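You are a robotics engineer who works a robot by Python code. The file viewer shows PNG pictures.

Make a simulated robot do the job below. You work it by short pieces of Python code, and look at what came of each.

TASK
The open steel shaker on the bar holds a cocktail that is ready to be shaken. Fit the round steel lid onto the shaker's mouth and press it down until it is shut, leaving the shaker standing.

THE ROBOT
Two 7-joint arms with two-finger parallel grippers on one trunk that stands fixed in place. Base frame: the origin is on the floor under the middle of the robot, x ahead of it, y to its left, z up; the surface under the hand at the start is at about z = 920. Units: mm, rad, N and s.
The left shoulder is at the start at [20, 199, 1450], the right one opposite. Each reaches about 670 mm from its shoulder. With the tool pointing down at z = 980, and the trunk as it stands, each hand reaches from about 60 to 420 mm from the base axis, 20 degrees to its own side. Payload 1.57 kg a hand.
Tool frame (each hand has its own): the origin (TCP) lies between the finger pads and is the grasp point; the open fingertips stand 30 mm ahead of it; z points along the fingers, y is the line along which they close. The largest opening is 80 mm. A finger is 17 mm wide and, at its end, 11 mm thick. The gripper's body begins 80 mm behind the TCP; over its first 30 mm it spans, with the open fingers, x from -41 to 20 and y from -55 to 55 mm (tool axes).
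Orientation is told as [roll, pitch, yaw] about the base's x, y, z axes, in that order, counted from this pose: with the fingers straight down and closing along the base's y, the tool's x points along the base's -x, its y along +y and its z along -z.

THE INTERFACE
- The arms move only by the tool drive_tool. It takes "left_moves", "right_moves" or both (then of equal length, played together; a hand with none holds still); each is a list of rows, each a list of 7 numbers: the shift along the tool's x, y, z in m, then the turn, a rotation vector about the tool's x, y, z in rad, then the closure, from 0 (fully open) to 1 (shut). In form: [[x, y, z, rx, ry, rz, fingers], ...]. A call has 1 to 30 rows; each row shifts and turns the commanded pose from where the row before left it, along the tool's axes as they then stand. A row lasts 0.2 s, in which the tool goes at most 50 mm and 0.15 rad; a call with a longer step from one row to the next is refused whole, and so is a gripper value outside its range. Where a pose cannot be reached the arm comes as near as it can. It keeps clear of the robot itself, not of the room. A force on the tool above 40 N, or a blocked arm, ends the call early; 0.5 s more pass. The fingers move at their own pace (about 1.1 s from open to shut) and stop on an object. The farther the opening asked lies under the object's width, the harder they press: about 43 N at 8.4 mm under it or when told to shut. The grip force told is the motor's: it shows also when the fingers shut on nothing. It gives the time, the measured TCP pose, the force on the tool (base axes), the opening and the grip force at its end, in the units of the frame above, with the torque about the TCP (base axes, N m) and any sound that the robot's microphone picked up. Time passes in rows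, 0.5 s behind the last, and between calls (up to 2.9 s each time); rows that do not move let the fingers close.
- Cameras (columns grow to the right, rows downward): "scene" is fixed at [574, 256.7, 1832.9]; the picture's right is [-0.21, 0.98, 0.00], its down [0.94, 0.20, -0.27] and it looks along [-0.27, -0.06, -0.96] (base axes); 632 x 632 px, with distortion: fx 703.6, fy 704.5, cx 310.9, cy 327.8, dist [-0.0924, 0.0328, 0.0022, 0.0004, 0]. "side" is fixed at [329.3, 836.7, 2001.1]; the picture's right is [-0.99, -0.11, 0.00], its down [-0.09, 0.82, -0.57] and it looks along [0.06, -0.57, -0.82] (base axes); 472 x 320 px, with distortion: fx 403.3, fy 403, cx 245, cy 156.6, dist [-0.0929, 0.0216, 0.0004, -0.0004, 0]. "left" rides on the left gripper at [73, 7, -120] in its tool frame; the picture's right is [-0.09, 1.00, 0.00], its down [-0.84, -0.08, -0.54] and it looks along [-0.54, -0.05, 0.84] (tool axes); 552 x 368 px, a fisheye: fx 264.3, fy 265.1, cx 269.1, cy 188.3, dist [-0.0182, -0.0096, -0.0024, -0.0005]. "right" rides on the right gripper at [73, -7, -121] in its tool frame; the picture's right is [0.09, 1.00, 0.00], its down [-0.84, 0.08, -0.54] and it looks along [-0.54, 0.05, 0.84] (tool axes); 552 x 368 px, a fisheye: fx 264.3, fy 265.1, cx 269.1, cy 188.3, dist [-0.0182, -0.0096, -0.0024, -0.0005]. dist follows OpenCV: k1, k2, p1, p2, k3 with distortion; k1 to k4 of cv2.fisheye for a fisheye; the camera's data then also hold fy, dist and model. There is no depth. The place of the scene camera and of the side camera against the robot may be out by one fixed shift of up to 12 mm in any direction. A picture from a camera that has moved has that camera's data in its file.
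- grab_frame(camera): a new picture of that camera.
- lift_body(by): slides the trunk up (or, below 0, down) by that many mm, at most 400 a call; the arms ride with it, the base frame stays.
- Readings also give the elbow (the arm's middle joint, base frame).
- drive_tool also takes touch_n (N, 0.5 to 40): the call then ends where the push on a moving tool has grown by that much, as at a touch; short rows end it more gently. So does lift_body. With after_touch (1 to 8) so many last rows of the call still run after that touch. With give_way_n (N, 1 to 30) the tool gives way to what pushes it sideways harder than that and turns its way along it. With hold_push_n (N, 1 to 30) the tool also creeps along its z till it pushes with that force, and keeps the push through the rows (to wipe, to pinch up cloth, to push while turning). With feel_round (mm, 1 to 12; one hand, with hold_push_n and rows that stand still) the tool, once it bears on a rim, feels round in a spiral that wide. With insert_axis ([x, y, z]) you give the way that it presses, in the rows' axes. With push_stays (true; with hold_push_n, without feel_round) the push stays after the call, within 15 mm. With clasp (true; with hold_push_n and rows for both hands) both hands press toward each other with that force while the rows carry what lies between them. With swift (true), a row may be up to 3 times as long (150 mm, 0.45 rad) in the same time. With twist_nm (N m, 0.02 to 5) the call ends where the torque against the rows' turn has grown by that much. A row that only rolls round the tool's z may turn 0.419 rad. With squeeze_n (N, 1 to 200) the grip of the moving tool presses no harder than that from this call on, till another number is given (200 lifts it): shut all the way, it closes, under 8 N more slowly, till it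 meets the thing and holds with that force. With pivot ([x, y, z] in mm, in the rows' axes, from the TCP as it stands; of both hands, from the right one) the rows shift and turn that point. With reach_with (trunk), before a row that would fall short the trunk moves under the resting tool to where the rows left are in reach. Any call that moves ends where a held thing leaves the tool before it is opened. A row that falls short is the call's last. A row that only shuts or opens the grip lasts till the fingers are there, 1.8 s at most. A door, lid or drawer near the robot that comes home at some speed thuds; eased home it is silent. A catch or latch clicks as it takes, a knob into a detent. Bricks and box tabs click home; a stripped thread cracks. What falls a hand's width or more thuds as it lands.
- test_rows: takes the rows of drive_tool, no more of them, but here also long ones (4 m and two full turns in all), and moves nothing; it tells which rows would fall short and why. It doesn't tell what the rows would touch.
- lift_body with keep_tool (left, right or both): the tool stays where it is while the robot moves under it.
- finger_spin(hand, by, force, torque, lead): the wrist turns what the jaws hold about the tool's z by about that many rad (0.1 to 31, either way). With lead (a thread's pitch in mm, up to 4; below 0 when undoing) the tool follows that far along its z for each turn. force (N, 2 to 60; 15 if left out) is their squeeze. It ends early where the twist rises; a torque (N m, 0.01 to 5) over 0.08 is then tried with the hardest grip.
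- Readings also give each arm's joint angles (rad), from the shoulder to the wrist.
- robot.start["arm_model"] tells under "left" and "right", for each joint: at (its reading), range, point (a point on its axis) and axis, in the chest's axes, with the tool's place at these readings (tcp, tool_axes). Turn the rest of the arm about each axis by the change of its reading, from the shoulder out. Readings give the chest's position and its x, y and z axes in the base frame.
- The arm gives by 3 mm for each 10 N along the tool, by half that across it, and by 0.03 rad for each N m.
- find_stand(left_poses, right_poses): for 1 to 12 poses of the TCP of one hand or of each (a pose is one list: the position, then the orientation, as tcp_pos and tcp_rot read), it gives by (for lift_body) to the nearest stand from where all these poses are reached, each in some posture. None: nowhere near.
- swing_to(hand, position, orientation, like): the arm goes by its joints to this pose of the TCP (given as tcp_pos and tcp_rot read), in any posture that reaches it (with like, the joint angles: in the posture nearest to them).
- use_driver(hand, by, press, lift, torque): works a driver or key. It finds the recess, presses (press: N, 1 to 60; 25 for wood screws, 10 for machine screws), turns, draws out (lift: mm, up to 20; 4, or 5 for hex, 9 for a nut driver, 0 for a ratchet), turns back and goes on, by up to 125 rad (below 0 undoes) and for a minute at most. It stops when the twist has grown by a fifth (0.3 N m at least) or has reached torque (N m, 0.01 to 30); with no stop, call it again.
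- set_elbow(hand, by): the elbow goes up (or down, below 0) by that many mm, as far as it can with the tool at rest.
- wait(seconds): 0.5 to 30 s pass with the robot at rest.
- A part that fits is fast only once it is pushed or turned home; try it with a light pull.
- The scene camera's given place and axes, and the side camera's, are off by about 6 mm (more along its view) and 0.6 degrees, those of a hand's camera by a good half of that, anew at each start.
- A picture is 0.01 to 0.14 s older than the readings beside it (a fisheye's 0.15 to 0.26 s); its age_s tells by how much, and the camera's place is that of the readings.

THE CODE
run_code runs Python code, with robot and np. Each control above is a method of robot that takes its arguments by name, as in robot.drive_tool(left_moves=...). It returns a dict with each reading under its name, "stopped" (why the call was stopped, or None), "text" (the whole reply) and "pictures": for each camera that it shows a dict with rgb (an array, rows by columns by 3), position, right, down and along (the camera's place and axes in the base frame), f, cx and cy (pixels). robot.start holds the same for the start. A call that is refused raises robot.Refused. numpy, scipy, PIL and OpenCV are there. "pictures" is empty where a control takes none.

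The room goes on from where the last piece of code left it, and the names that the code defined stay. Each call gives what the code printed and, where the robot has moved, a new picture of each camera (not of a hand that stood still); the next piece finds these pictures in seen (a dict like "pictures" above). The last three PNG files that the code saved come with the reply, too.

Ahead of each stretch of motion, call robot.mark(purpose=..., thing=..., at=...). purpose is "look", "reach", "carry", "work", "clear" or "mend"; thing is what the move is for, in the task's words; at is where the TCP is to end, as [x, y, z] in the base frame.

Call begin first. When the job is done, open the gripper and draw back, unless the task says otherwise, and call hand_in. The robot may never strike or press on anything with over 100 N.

Request:
begin()

```text
The code runs in /workdir/runs/start0.
clock: 0.0
left_tcp_pos: [274.0, 391.6, 1309.0]
left_tcp_rot: [-0.001, 0.001, 0.0]
left_ft_force: [-0.1, 0.3, -0.6]
left_moment: [-0.01, -0.02, 0.0]
left_finger_gap: 80.0
left_finger_force: 0.0
left_joint angles: [0.731, 1.375, -0.323, 1.817, 1.525, -2.011, 0.337]
left_elbow: [73.8, 432.5, 1424.8]
right_tcp_pos: [347.4, 5.5, 1297.0]
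right_tcp_rot: [0.0, -0.003, -0.001]
right_ft_force: [-0.1, 0.1, -0.4]
right_moment: [0.0, 0.05, 0.0]
right_finger_gap: 79.9
right_finger_force: 0.1
right_joint angles: [1.393, 0.005, -1.068, 1.354, 1.262, -2.011, 1.234]
right_elbow: [257.8, -175.3, 1420.7]
trunk travel left (down, up): [-825.0, 415.0]
chest position: [0.1, 0.0, 1451.2]
chest axes: [[1.0, 0.0, 0.0], [0.0, 1.0, 0.0], [0.0, 0.0, 1.0]]
at 0 s; pictures: scene, right, left, side
```

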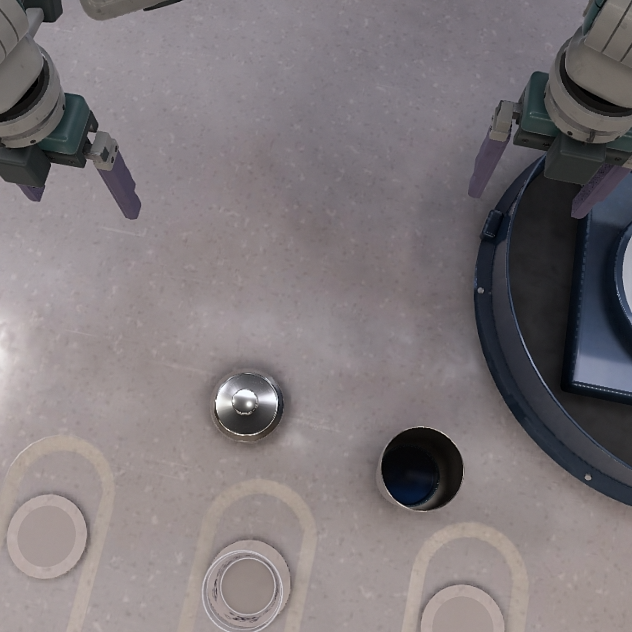

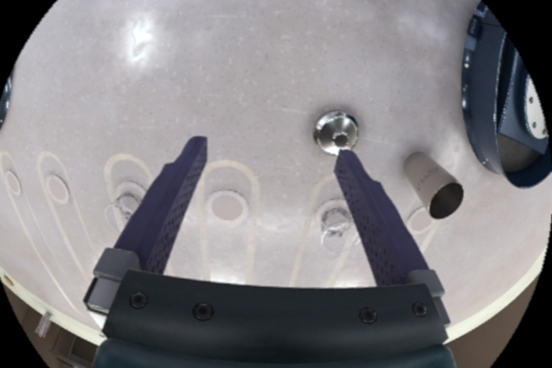

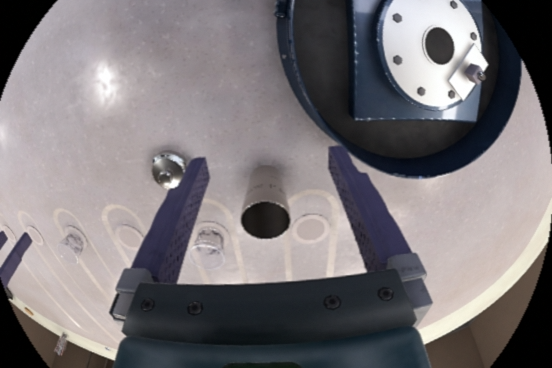

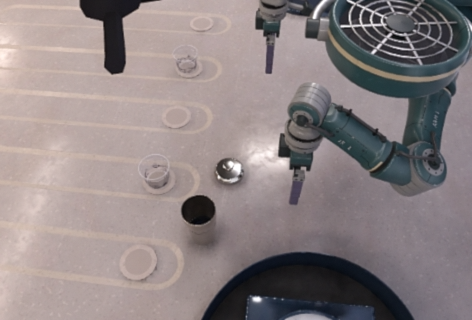

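```python
import cv2, json
from PIL import Image
S=robot.start
print(S.keys())
P=S['pictures']
for k,v in P.items():
    print(k,{a:(b if a!='rgb' else b.shape) for a,b in v.items()})
print(S['arm_model'])
def crop(pic,x0,y0,x1,y1,s,name):
    im=pic['rgb'][y0:y1,x0:x1]
    im=cv2.resize(im,None,fx=s,fy=s,interpolation=cv2.INTER_CUBIC)
    Image.fromarray(im).save(name)
    return im
crop(P['scene'],190,340,490,540,4,'a.png')
crop(P['side'],160,140,270,260,8,'b.png')
crop(P['right'],290,90,480,240,6,'c.png')
```

```text
dict_keys(['stopped', 'text', 'clock', 'left_tcp_pos', 'left_tcp_rot', 'left_ft_force', 'left_moment', 'left_finger_gap', 'left_finger_force', 'left_joint angles', 'left_elbow', 'right_tcp_pos', 'right_tcp_rot', 'right_ft_force', 'right_moment', 'right_finger_gap', 'right_finger_force', 'right_joint angles', 'right_elbow', 'trunk travel left (down, up)', 'chest position', 'chest axes', 'pictures', 'arm_model'])
scene {'position': array([ 574. ,  256.7, 1832.9]), 'right': array([-0.2054,  0.9787,  0.    ]), 'down': array([ 0.9419,  0.1977, -0.2715]), 'along': array([-0.2657, -0.0557, -0.9625]), 'f': 703.6, 'cx': 310.9, 'cy': 327.8, 'fy': 704.5, 'dist': array([-0.0924,  0.0328,  0.0022,  0.0004,  0.    ]), 'model': 'radial', 'age_s': 0.096, 'rgb': (632, 632, 3)}
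right {'position': array([ 274.2,   -1.9, 1418. ]), 'right': array([-9.200e-02,  9.958e-01, -1.000e-04]), 'down': array([0.8369, 0.0774, 0.5419]), 'along': array([ 0.5397,  0.0497, -0.8404]), 'f': 264.3, 'cx': 269.1, 'cy': 188.3, 'fy': 265.1, 'dist': array([-0.0182, -0.0096, -0.0024, -0.0005]), 'model': 'fisheye', 'age_s': 0.17, 'rgb': (368, 552, 3)}
left {'position': array([ 199.4,  397.8, 1430.2]), 'right': array([ 0.0924,  0.9958, -0.0012]), 'down': array([ 0.8365, -0.0768,  0.5426]), 'along': array([ 0.5402, -0.0511, -0.84  ]), 'f': 264.3, 'cx': 269.1, 'cy': 188.3, 'fy': 265.1, 'dist': array([-0.0182, -0.0096, -0.0024, -0.0005]), 'model': 'fisheye', 'age_s': 0.23, 'rgb': (368, 552, 3)}
side {'position': array([ 329.3,  836.7, 2001.1]), 'right': array([-0.9941, -0.108 ,  0.    ]), 'down': array([-0.0886,  0.8158, -0.5716]), 'along': array([ 0.0617, -0.5682, -0.8206]), 'f': 403.3, 'cx': 245.0, 'cy': 156.6, 'fy': 403.0, 'dist': array([-0.0929,  0.0216,  0.0004, -0.0004,  0.    ]), 'model': 'radial', 'age_s': 0.07, 'rgb': (320, 472, 3)}
{'left': {'at': [0.73112, 1.37602, -0.32201, 1.81724, 1.52472, -2.0101, 0.33667], 'range': [[-1.15192, 2.96706], [-0.40143, 2.56563], [-2.56563, 2.56563], [0.03491, 2.51327], [-2.86234, 2.86234], [-2.00713, 2.00713], [-3.00197, 3.00197]], 'point': [[20.0, 137.8, 0.0], [20.0, 198.9, 0.0], [29.3, 269.3, -10.3], [74.9, 432.0, -23.9], [144.3, 435.4, 5.0], [272.6, 390.6, 68.9], [272.6, 390.6, 13.9]], 'axis': [[0.0, -1.0, 0.0], [0.7444, 0.0, 0.6677], [-0.1293, -0.9811, 0.1441], [0.3858, -0.1837, -0.9041], [-0.8543, 0.2988, -0.4253], [-0.3302, -0.9439, -0.0001], [0.0, -0.0001, 1.0]], 'slides': [False, False, False, False, False, False, False], 'tcp': [272.6, 390.6, -141.1], 'tool_axes': [[-1.0, -0.0002, 0.0], [-0.0002, 1.0, 0.0001], [0.0, 0.0001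, -1.0]]}, 'right': {'at': [1.3933, 0.00541, -1.06744, 1.35472, 1.26205, -2.00992, 1.23342], 'range': [[-1.15192, 2.96706], [-0.40143, 2.56563], [-2.56563, 2.56563], [0.03491, 2.51327], [-2.86234, 2.86234], [-2.00713, 2.00713], [-3.00197, 3.00197]], 'point': [[20.0, -137.8, 0.0], [20.0, -198.9, 0.0], [90.6, -199.3, -12.7], [257.8, -177.3, -29.8], [303.6, -122.0, -7.0], [348.5, 6.3, 56.9], [348.5, 6.3, 1.9]], 'axis': [[0.0, -1.0, 0.0], [-0.1765, 0.0, -0.9843], [0.9843, -0.0055, -0.1765], [0.1521, -0.4823, 0.8627], [0.2988, 0.8544, 0.425], [0.9438, -0.3306, 0.0011], [0.0009, -0.0005, -1.0]], 'slides': [False, False, False, False, False, False, False], 'tcp': [348.6, 6.2, -153.1], 'tool_axes': [[-1.0, -0.0005, -0.0009], [-0.0005, 1.0, -0.0005], [0.0009, -0.0005, -1.0]]}}
at 0 s; pictures: a.png, b.png, c.png
```

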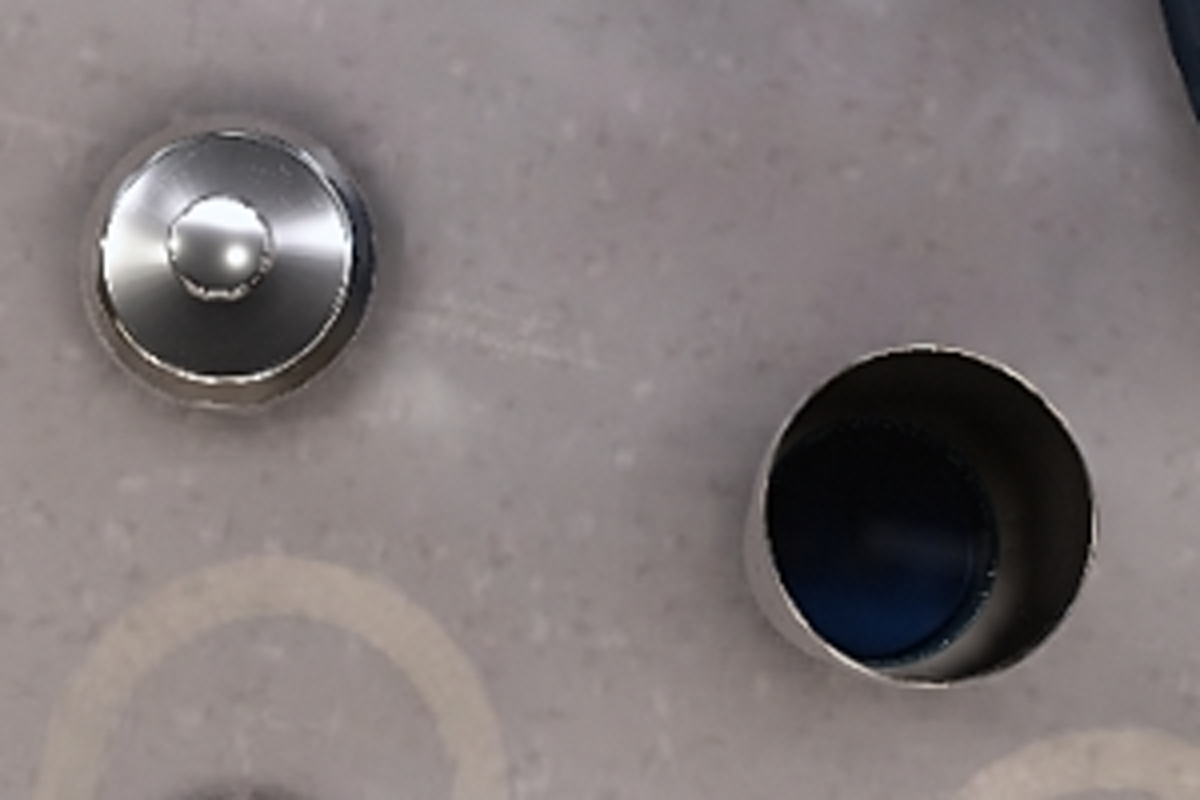

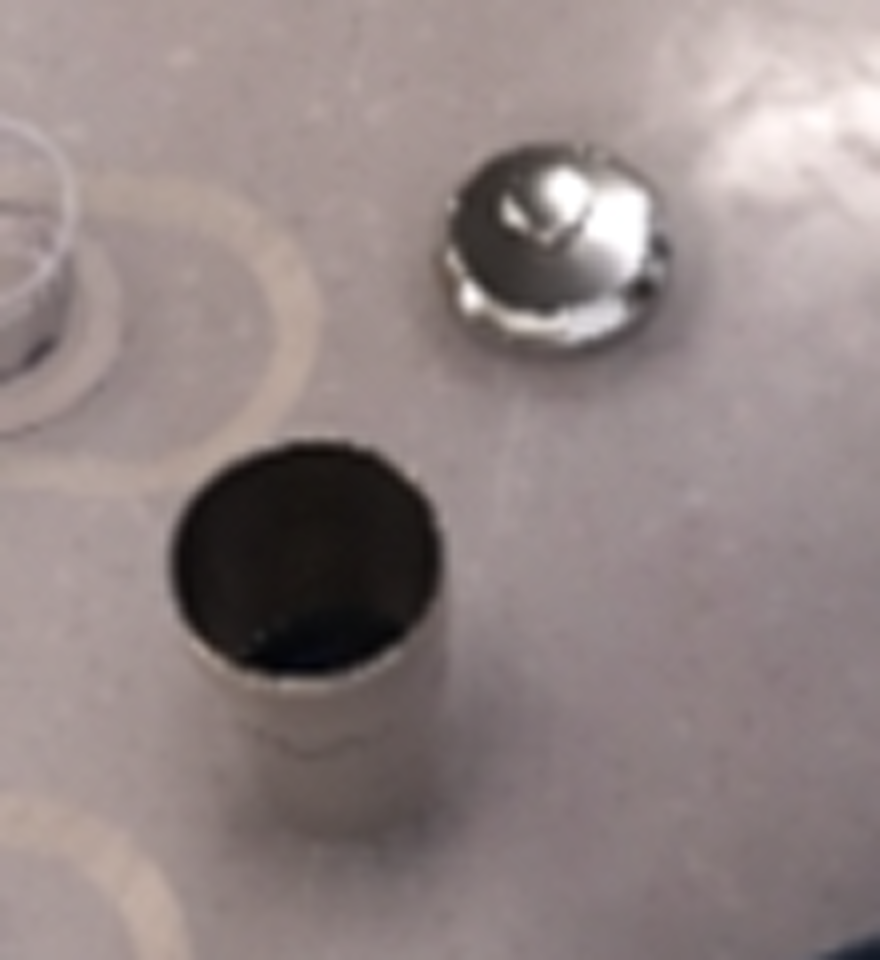

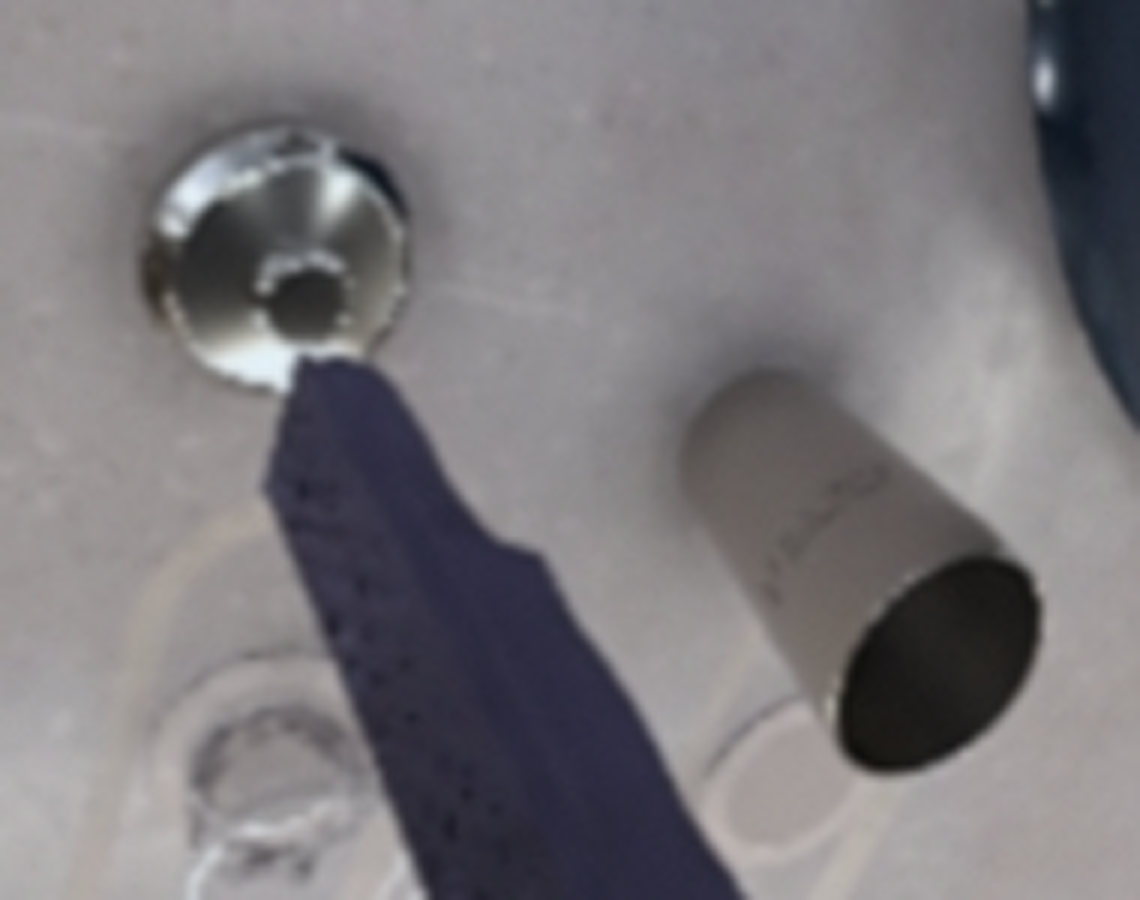

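```python
from scipy.optimize import least_squares
from scipy.spatial.transform import Rotation as Rot
def K(p): return np.array([[p['f'],0,p['cx']],[0,p['fy'],p['cy']],[0,0,1.]])
def Rc(p): return np.array([p['right'],p['down'],p['along']])
def proj(p,X):
    X=np.atleast_2d(X).astype(float)
    c=(X-p['position'])@Rc(p).T
    if p['model']=='fisheye':
        r=np.hypot(c[:,0],c[:,1]); th=np.arctan2(r,c[:,2]); k=p['dist']
        td=th*(1+k[0]*th**2+k[1]*th**4+k[2]*th**6+k[3]*th**8)
        s=td/np.maximum(r,1e-9)
        return np.c_[p['f']*c[:,0]*s+p['cx'],p['fy']*c[:,1]*s+p['cy']]
    u,_=cv2.projectPoints(c.reshape(-1,1,3),np.zeros(3),np.zeros(3),K(p),np.array(p['dist'],float))
    return u.reshape(-1,2)
def ray(p,uv):
    uv=np.atleast_2d(uv).astype(float).reshape(-1,1,2)
    if p['model']=='fisheye':
        n=cv2.fisheye.undistortPoints(uv,K(p),np.array(p['dist'],float))
    else: n=cv2.undistortPoints(uv,K(p),np.array(p['dist'],float))
    n=n.reshape(-1,2); d=np.c_[n,np.ones(len(n))]@Rc(p)
    return d/np.linalg.norm(d,axis=1)[:,None]
def onz(p,uv,z):
    d=ray(p,uv); t=(z-p['position'][2])/d[:,2]
    return p['position']+d*t[:,None]
def tri(obs):
    A=np.zeros((3,3));b=np.zeros(3)
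    for p,uv in obs:
        d=ray(p,uv)[0];M=np.eye(3)-np.outer(d,d);A+=M;b+=M@p['position']
    X=np.linalg.solve(A,b)
    return X,[np.round(proj(p,X)[0]-uv,1) for p,uv in obs]
def uncrop(x,y,x0,y0,s): return np.array([x0+(x+.5)/s-.5,y0+(y+.5)/s-.5])
crop(P['left'],140,135,320,255,7,'a.png')
crop(P['scene'],200,360,300,455,10,'b.png')
crop(P['scene'],365,415,475,525,9,'c.png')
kn=[(P['scene'],uncrop(219,247,190,340,4)),(P['side'],uncrop(548,198,160,140,8)),(P['right'],uncrop(305,303,290,90,6))]
print(tri(kn))
mo=[(P['scene'],uncrop(931,516,190,340,4)),(P['side'],uncrop(307,562,160,140,8)),(P['right'],uncrop(938,663,290,90,6)),(P['left'],np.array([266,220]))]
print(tri(mo))
```

```text
(array([449.10305256, 148.72696918, 961.9123489 ]), [array([2.5, 4.6]), array([ 2.5, -0.6]), array([-1. ,  1.3])])
(array([ 496.77258552,  365.72039942, 1067.48601021]), [array([2.7, 5.4]), array([ 2.5, -1.4]), array([-0.8,  0.9]), array([ 0.8, -1. ])])
at 0 s; pictures: a.png, b.png, c.png
```

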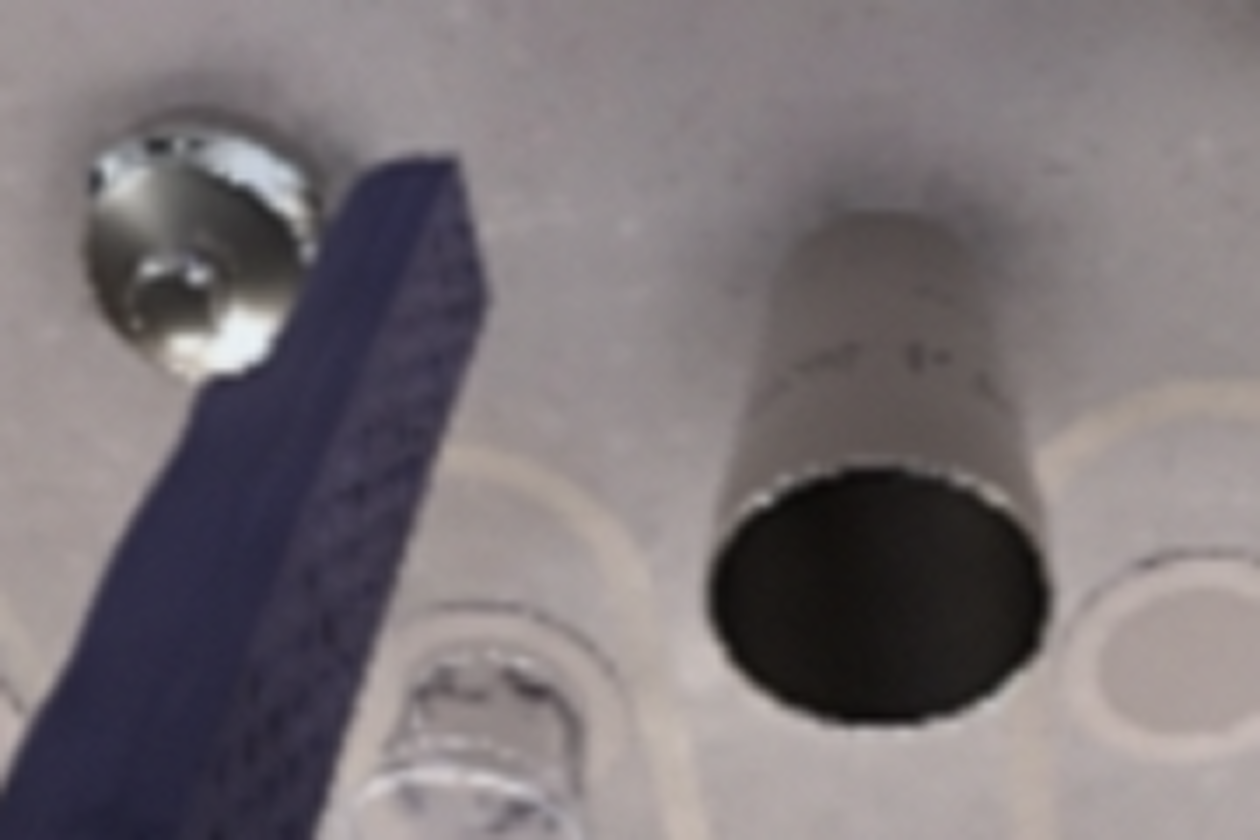

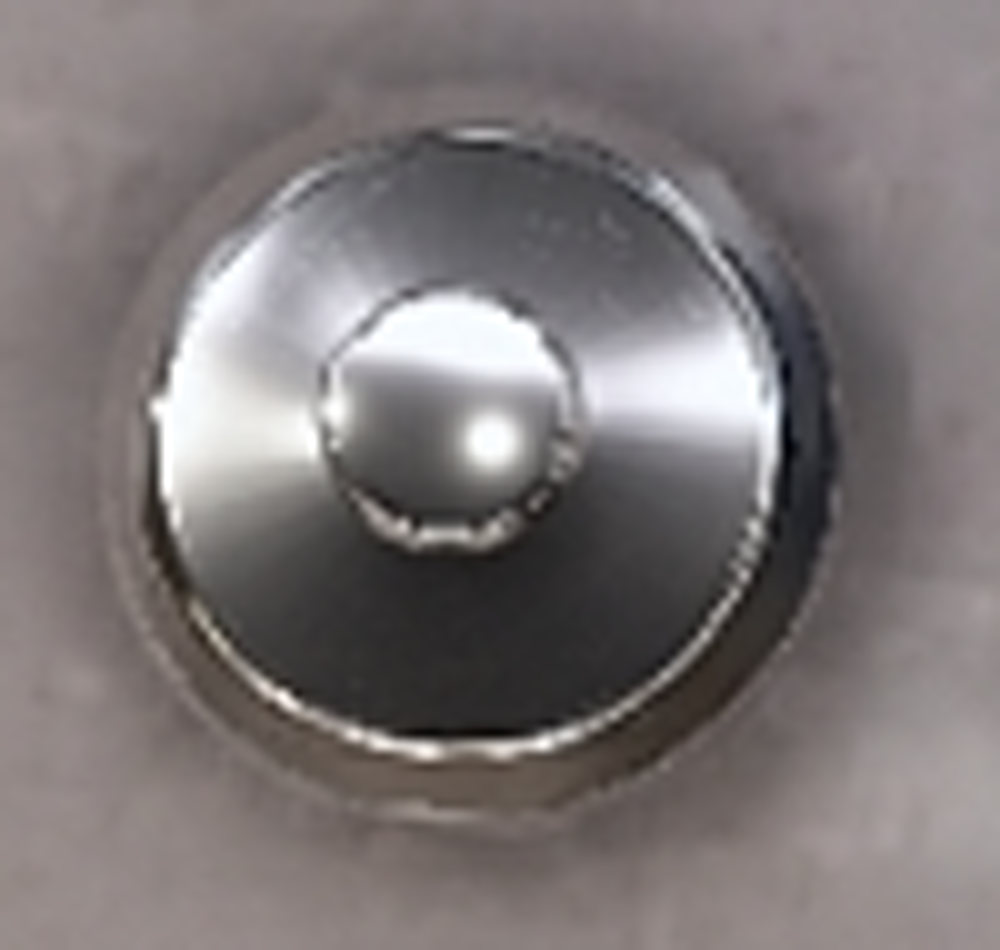

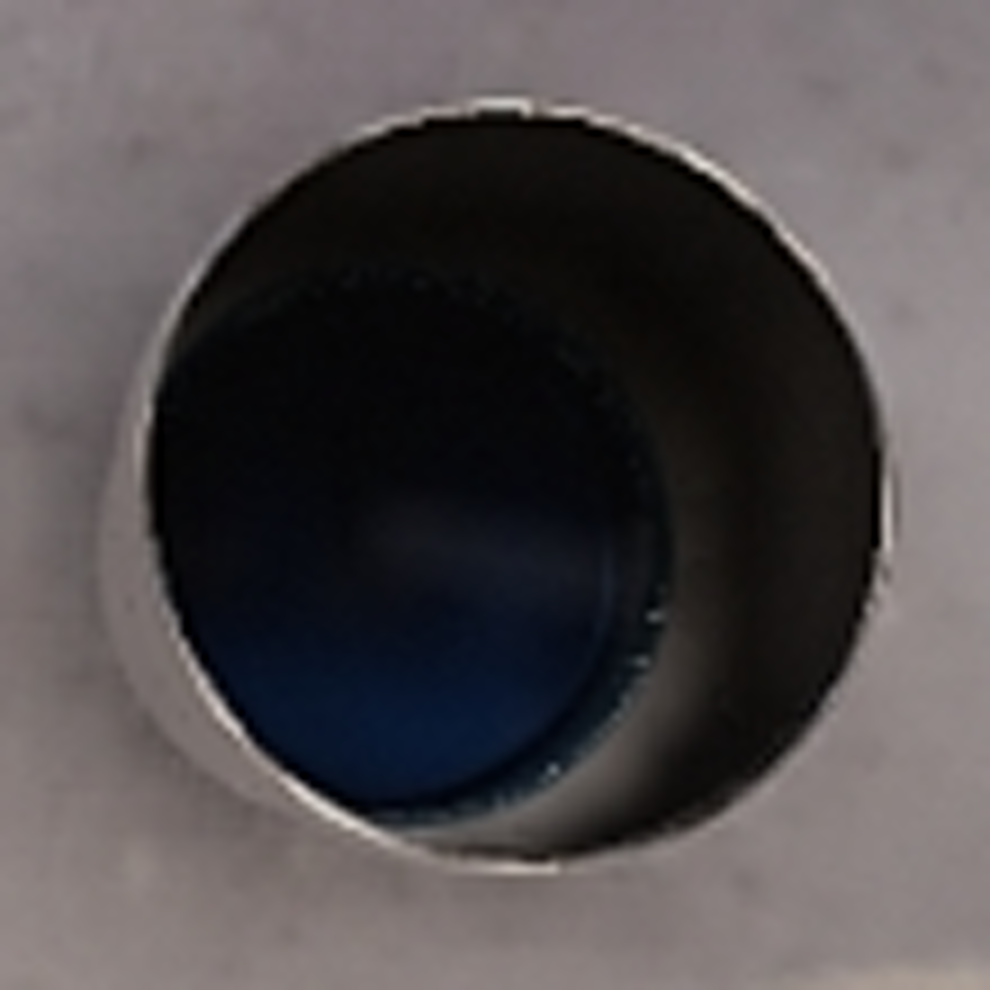

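```python
from scipy.ndimage import map_coordinates
def rim_pts(p,c,rmax,n=72,thr=None,rmin=3):
    g=p['rgb'].astype(float).mean(2); out=[]
    for a in np.linspace(0,2*np.pi,n,endpoint=False):
        rs=np.arange(rmin,rmax,0.1); xs=c[0]+rs*np.cos(a); ys=c[1]+rs*np.sin(a)
        v=map_coordinates(g,[ys,xs],order=1)
        idx=np.where(v<thr)[0]
        if len(idx)==0 or idx[-1]==len(rs)-1: continue
        i=idx[-1]; out.append([xs[i],ys[i]])
    return np.array(out)
def circ(X):
    f=lambda q:np.hypot(X[:,0]-q[0],X[:,1]-q[1])-q[2]
    r=least_squares(f,[*X[:,:2].mean(0),40],loss='soft_l1',f_scale=.5); return np.round(r.x,1),round(np.std(f(r.x)),2)
rims={}
for (p,c),n,rm in zip(mo,['scene','side','right','left'],[48,22,25,30]):
    rims[n]=rim_pts(p,c,rm,thr=75)
    for z in (1055,1065,1075): print(n,z,circ(onz(p,rims[n],z)))
print(tri(mo[2:]))
kn.append((P['left'],uncrop(172,303,140,135,7)))
print(tri(kn[2:]),tri(kn))
for h in ('left','right'):
  for yaw in (0,0.4,-0.4):
    try:
        r=robot.find_stand(**{h+'_poses':[[449,149,975,0,0,yaw],[449,149,1160,0,0,yaw],[497,366,1160,0,0,yaw],[497,366,1100,0,0,yaw]]})
        print(h,yaw,r['text'])
    except Exception as e: print(h,e)
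crop(P['side'],0,0,472,320,3,'a.png')
```

```text
scene 1055 (array([489.8, 363. ,  44.9]), np.float64(0.39))
scene 1065 (array([490.9, 361.6,  44.3]), np.float64(0.39))
scene 1075 (array([492. , 360.2,  43.7]), np.float64(0.38))
side 1055 (array([505.2, 363. ,  43.8]), np.float64(0.66))
side 1065 (array([503.3, 368. ,  43.4]), np.float64(0.66))
side 1075 (array([501.5, 373. ,  42.9]), np.float64(0.65))
right 1055 (array([504. , 382.6,  44.7]), np.float64(1.39))
right 1065 (array([497.7, 372. ,  43.5]), np.float64(1.35))
right 1075 (array([491.3, 361.4,  42.2]), np.float64(1.31))
left 1055 (array([510.6, 361. ,  44.3]), np.float64(0.6))
left 1065 (array([502.3, 362. ,  43.1]), np.float64(0.58))
left 1075 (array([494. , 363. ,  41.9]), np.float64(0.56))
(array([ 494.18950573,  364.27139492, 1070.90410639]), [array([0.1, 0.8]), array([-0.1, -0.8])])
(array([445.88451089, 148.2877224 , 969.59366905]), [array([0.1, 1.3]), array([-0.3, -1.1])]) (array([449.25097536, 148.30728747, 964.60464555]), [array([1.9, 4.3]), array([ 2.4, -1.2]), array([-0.9,  1.9]), array([ 0.9, -0.9])])
left 0 by: None
left 0.4 by: None
left -0.4 by: None
right 0 by: None
right 0.4 by: None
right -0.4 by: None
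at 0 s; pictures: scene, side, a.png
```

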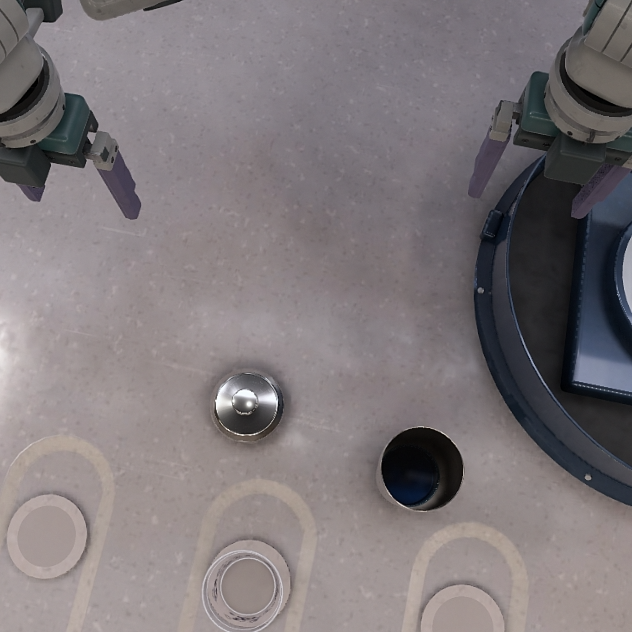

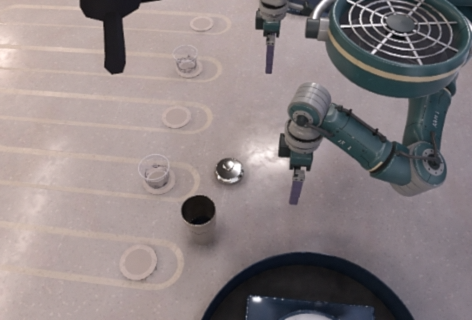

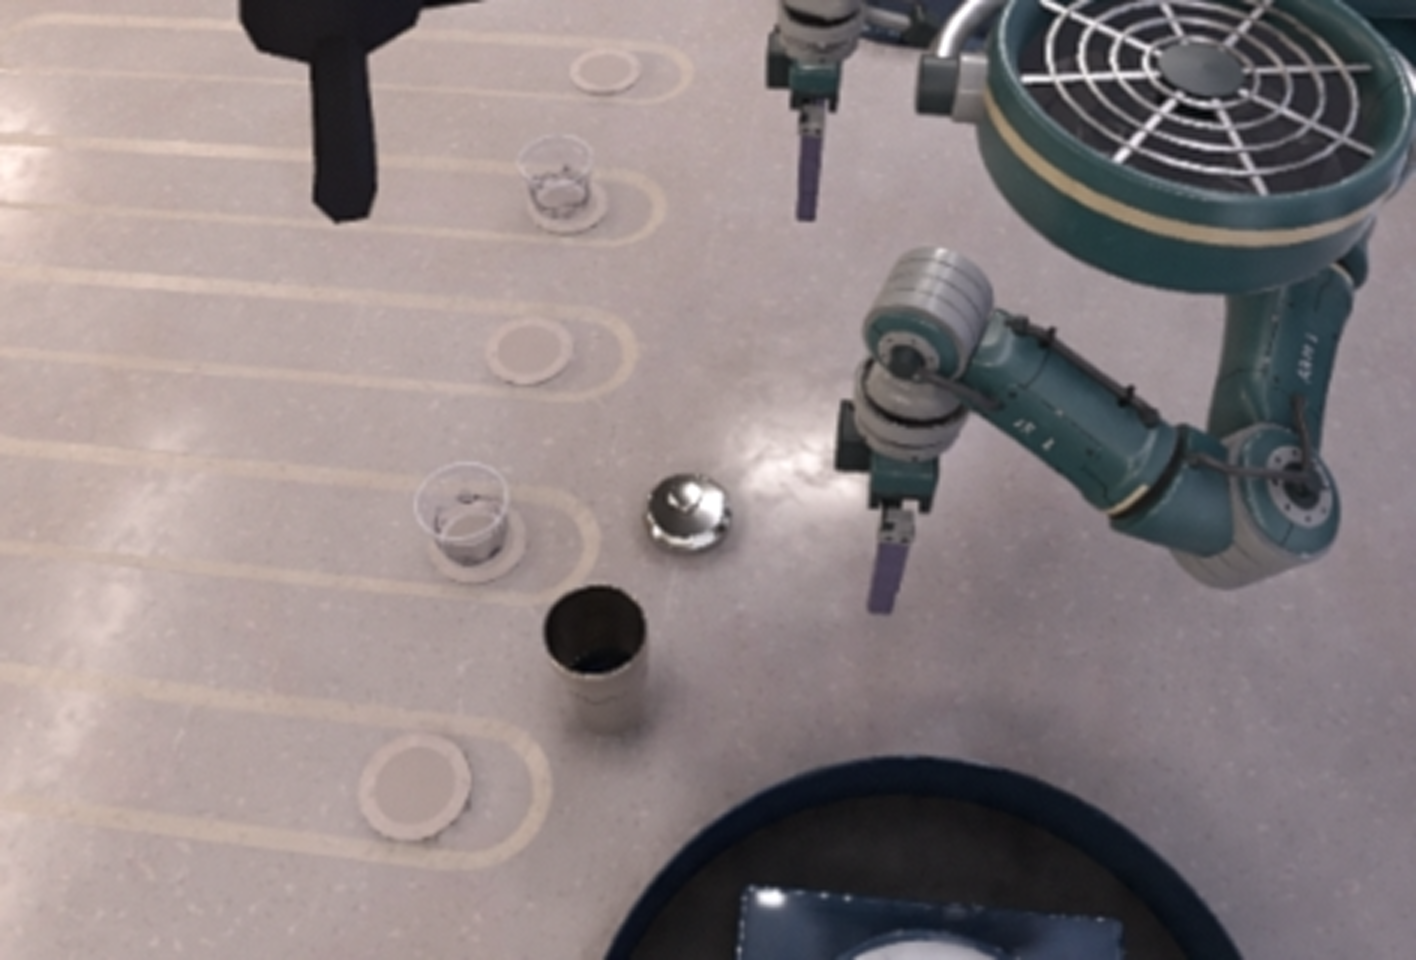

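```python
R0=np.diag([-1.,1,-1])
def Rof(rpy): return Rot.from_euler('xyz',rpy).as_matrix()@R0
def pose(r): return np.array(r['left_tcp_pos'],float),Rof(r['left_tcp_rot'])
def rows_from(p,R,pts):
    rows=[]
    for q,Q,g in pts:
        rows.append([*(R.T@(q-p)/1000),*Rot.from_matrix(R.T@Q).as_rotvec(),float(g)]); p,R=q,Q
    return [[float(x) for x in r] for r in rows]
def line(p,R,q,Q,n,g0,g1=None,ease=True):
    g1=g0 if g1 is None else g1
    w=Rot.from_matrix(R.T@Q).as_rotvec(); out=[]
    for i in range(1,n+1):
        t=i/n; s=(1-np.cos(np.pi*t))/2 if ease else t
        out.append((p+(np.array(q,float)-p)*s,R@Rot.from_rotvec(w*s).as_matrix(),g0+(g1-g0)*t))
    return out
p0,Rs=pose(S)
for deg in (15,18,20,22,25,30):
  for yaw in (0,):
    Q=Rof([0,-np.radians(deg),yaw]); z=Q[:,2]
    tips=[[447,148,1030],[447,148,950],[447,170,1140],[495,364,1140],[497,364,1075]]
    pts=[(np.array(t)-30*z,Q,0) for t in tips]
    r=robot.test_rows(left_moves=rows_from(p0,Rs,pts))
    print(deg,yaw,[round(np.linalg.norm(np.array(t)-240*z-[20,199,1451])) for t in tips],r['text'])
```

```text
15 0 [414, 456, 374, 452, 469] left hand would fall short: row 5 (row 5: the arm is stretched; short by 9.0 mm and 0.0 rad; the last pose is in reach with the trunk moved by -50.0 mm; with reach_with the robot looks for a place from which the rows are in reach)
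18 0 [405, 449, 364, 441, 460] every row is in reach
20 0 [400, 444, 357, 435, 454] every row is in reach
22 0 [394, 440, 350, 428, 448] every row is in reach
25 0 [387, 435, 340, 419, 440] every row is in reach
30 0 [377, 428, 325, 405, 428] every row is in reach
at 0 s; pictures: scene, side
```

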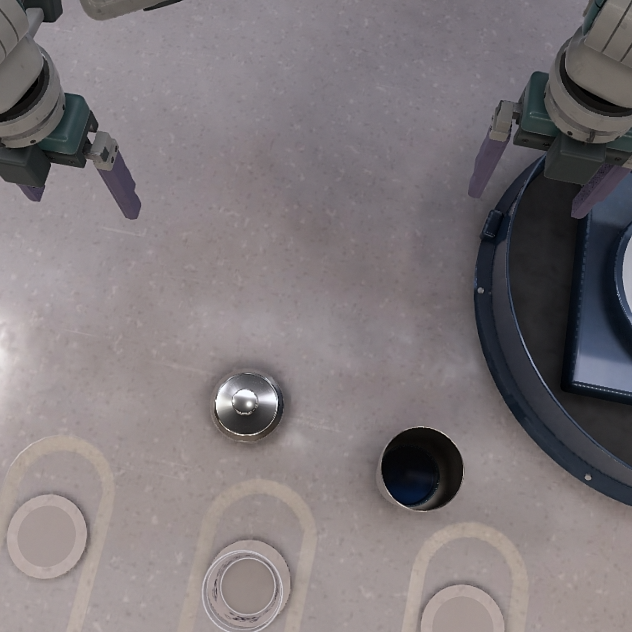

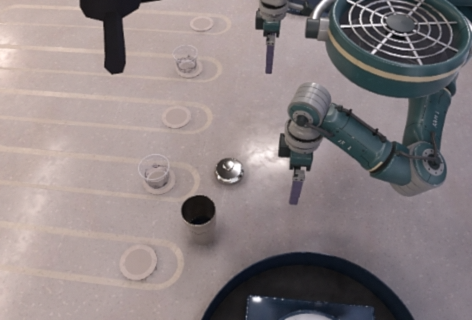

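```python
Q=Rof([0,-np.radians(24),0]); zt=Q[:,2]
pre=np.array([447,148,955.])-95*zt
rows=rows_from(p0,Rs,line(p0,Rs,pre,Q,15,0,0.1))
print(robot.test_rows(left_moves=rows)['text'])
robot.mark(purpose='reach',thing='round steel lid',at=[float(x) for x in pre])
r1=robot.drive_tool(left_moves=rows); print(pre); print(r1['text'])
```

```text
every row is in reach
[ 408.36001891  148.         1041.78681848]
clock: 3.8
left_tcp_pos: [406.7, 147.4, 1041.5]
left_tcp_rot: [0.0, -0.416, 0.003]
left_ft_force: [-0.4, 0.2, -0.2]
left_moment: [-0.02, 0.01, 0.0]
left_finger_gap: 71.1
left_finger_force: 0.0
left_joint angles: [0.569, 0.463, -0.969, 1.48, 0.414, -1.208, 0.84]
left_elbow: [153.4, 285.8, 1270.6]
right_tcp_pos: [347.4, 5.5, 1297.0]
right_tcp_rot: [0.0, -0.003, -0.001]
right_ft_force: [-0.7, 0.4, 1.1]
right_moment: [-0.01, 0.0, -0.02]
right_finger_gap: 79.9
right_finger_force: 0.2
right_joint angles: [1.396, 0.005, -1.066, 1.354, 1.264, -2.012, 1.234]
right_elbow: [257.8, -175.3, 1420.7]
left joints allow a turn about the tool's z of: [4.887, -2.967]
trunk travel left (down, up): [-825.0, 415.0]
chest position: [-0.7, -1.1, 1449.7]
chest axes: [[1.0, 0.0, 0.0], [0.0, 1.0, 0.0], [0.0, 0.0, 1.0]]
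at 4 s; pictures: scene, left, side
```

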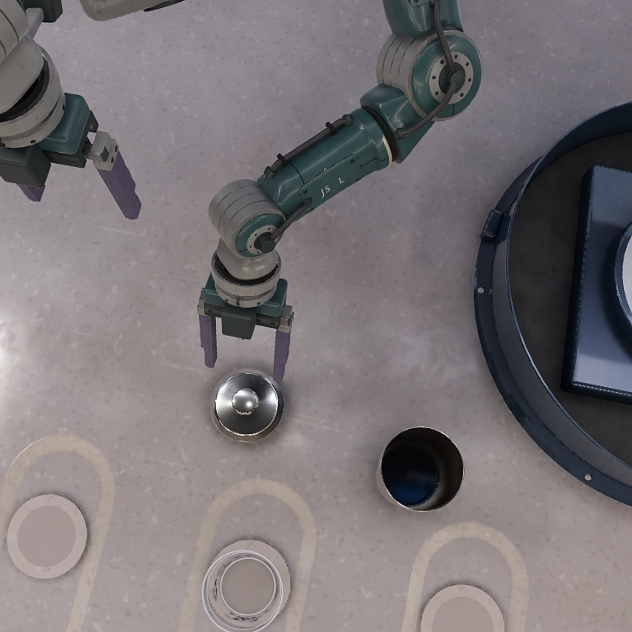

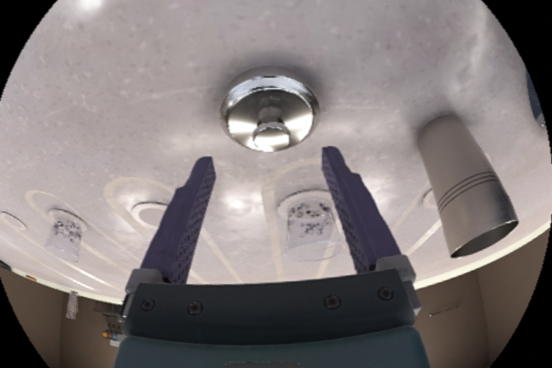

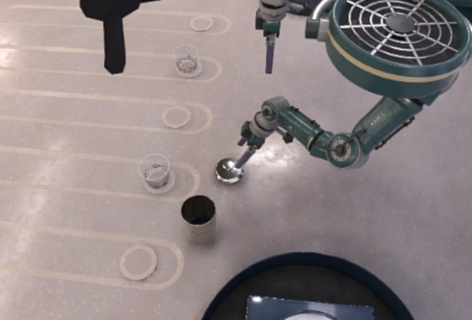

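```python
def avg(cam,n=4):
    ps=[robot.grab_frame(camera=cam) for _ in range(n)]
    ps=[(p['pictures'][cam] if 'pictures' in p else p) for p in ps]
    o=dict(ps[-1]); o['rgb']=np.mean([p['rgb'].astype(float) for p in ps],0).round().astype(np.uint8); return o
A1={c:avg(c) for c in ('left','scene','side','right')}
print(A1['left']['position'],A1['left']['along'])
crop(A1['left'],205,50,335,170,9,'a.png')
crop(A1['left'],400,100,535,275,6,'b.png')
crop(A1['scene'],185,300,315,455,7,'c.png')
```

```text
[ 292.4  153.4 1122.6] [ 0.8339 -0.0474 -0.5498]
at 4 s; pictures: a.png, b.png, c.png
```

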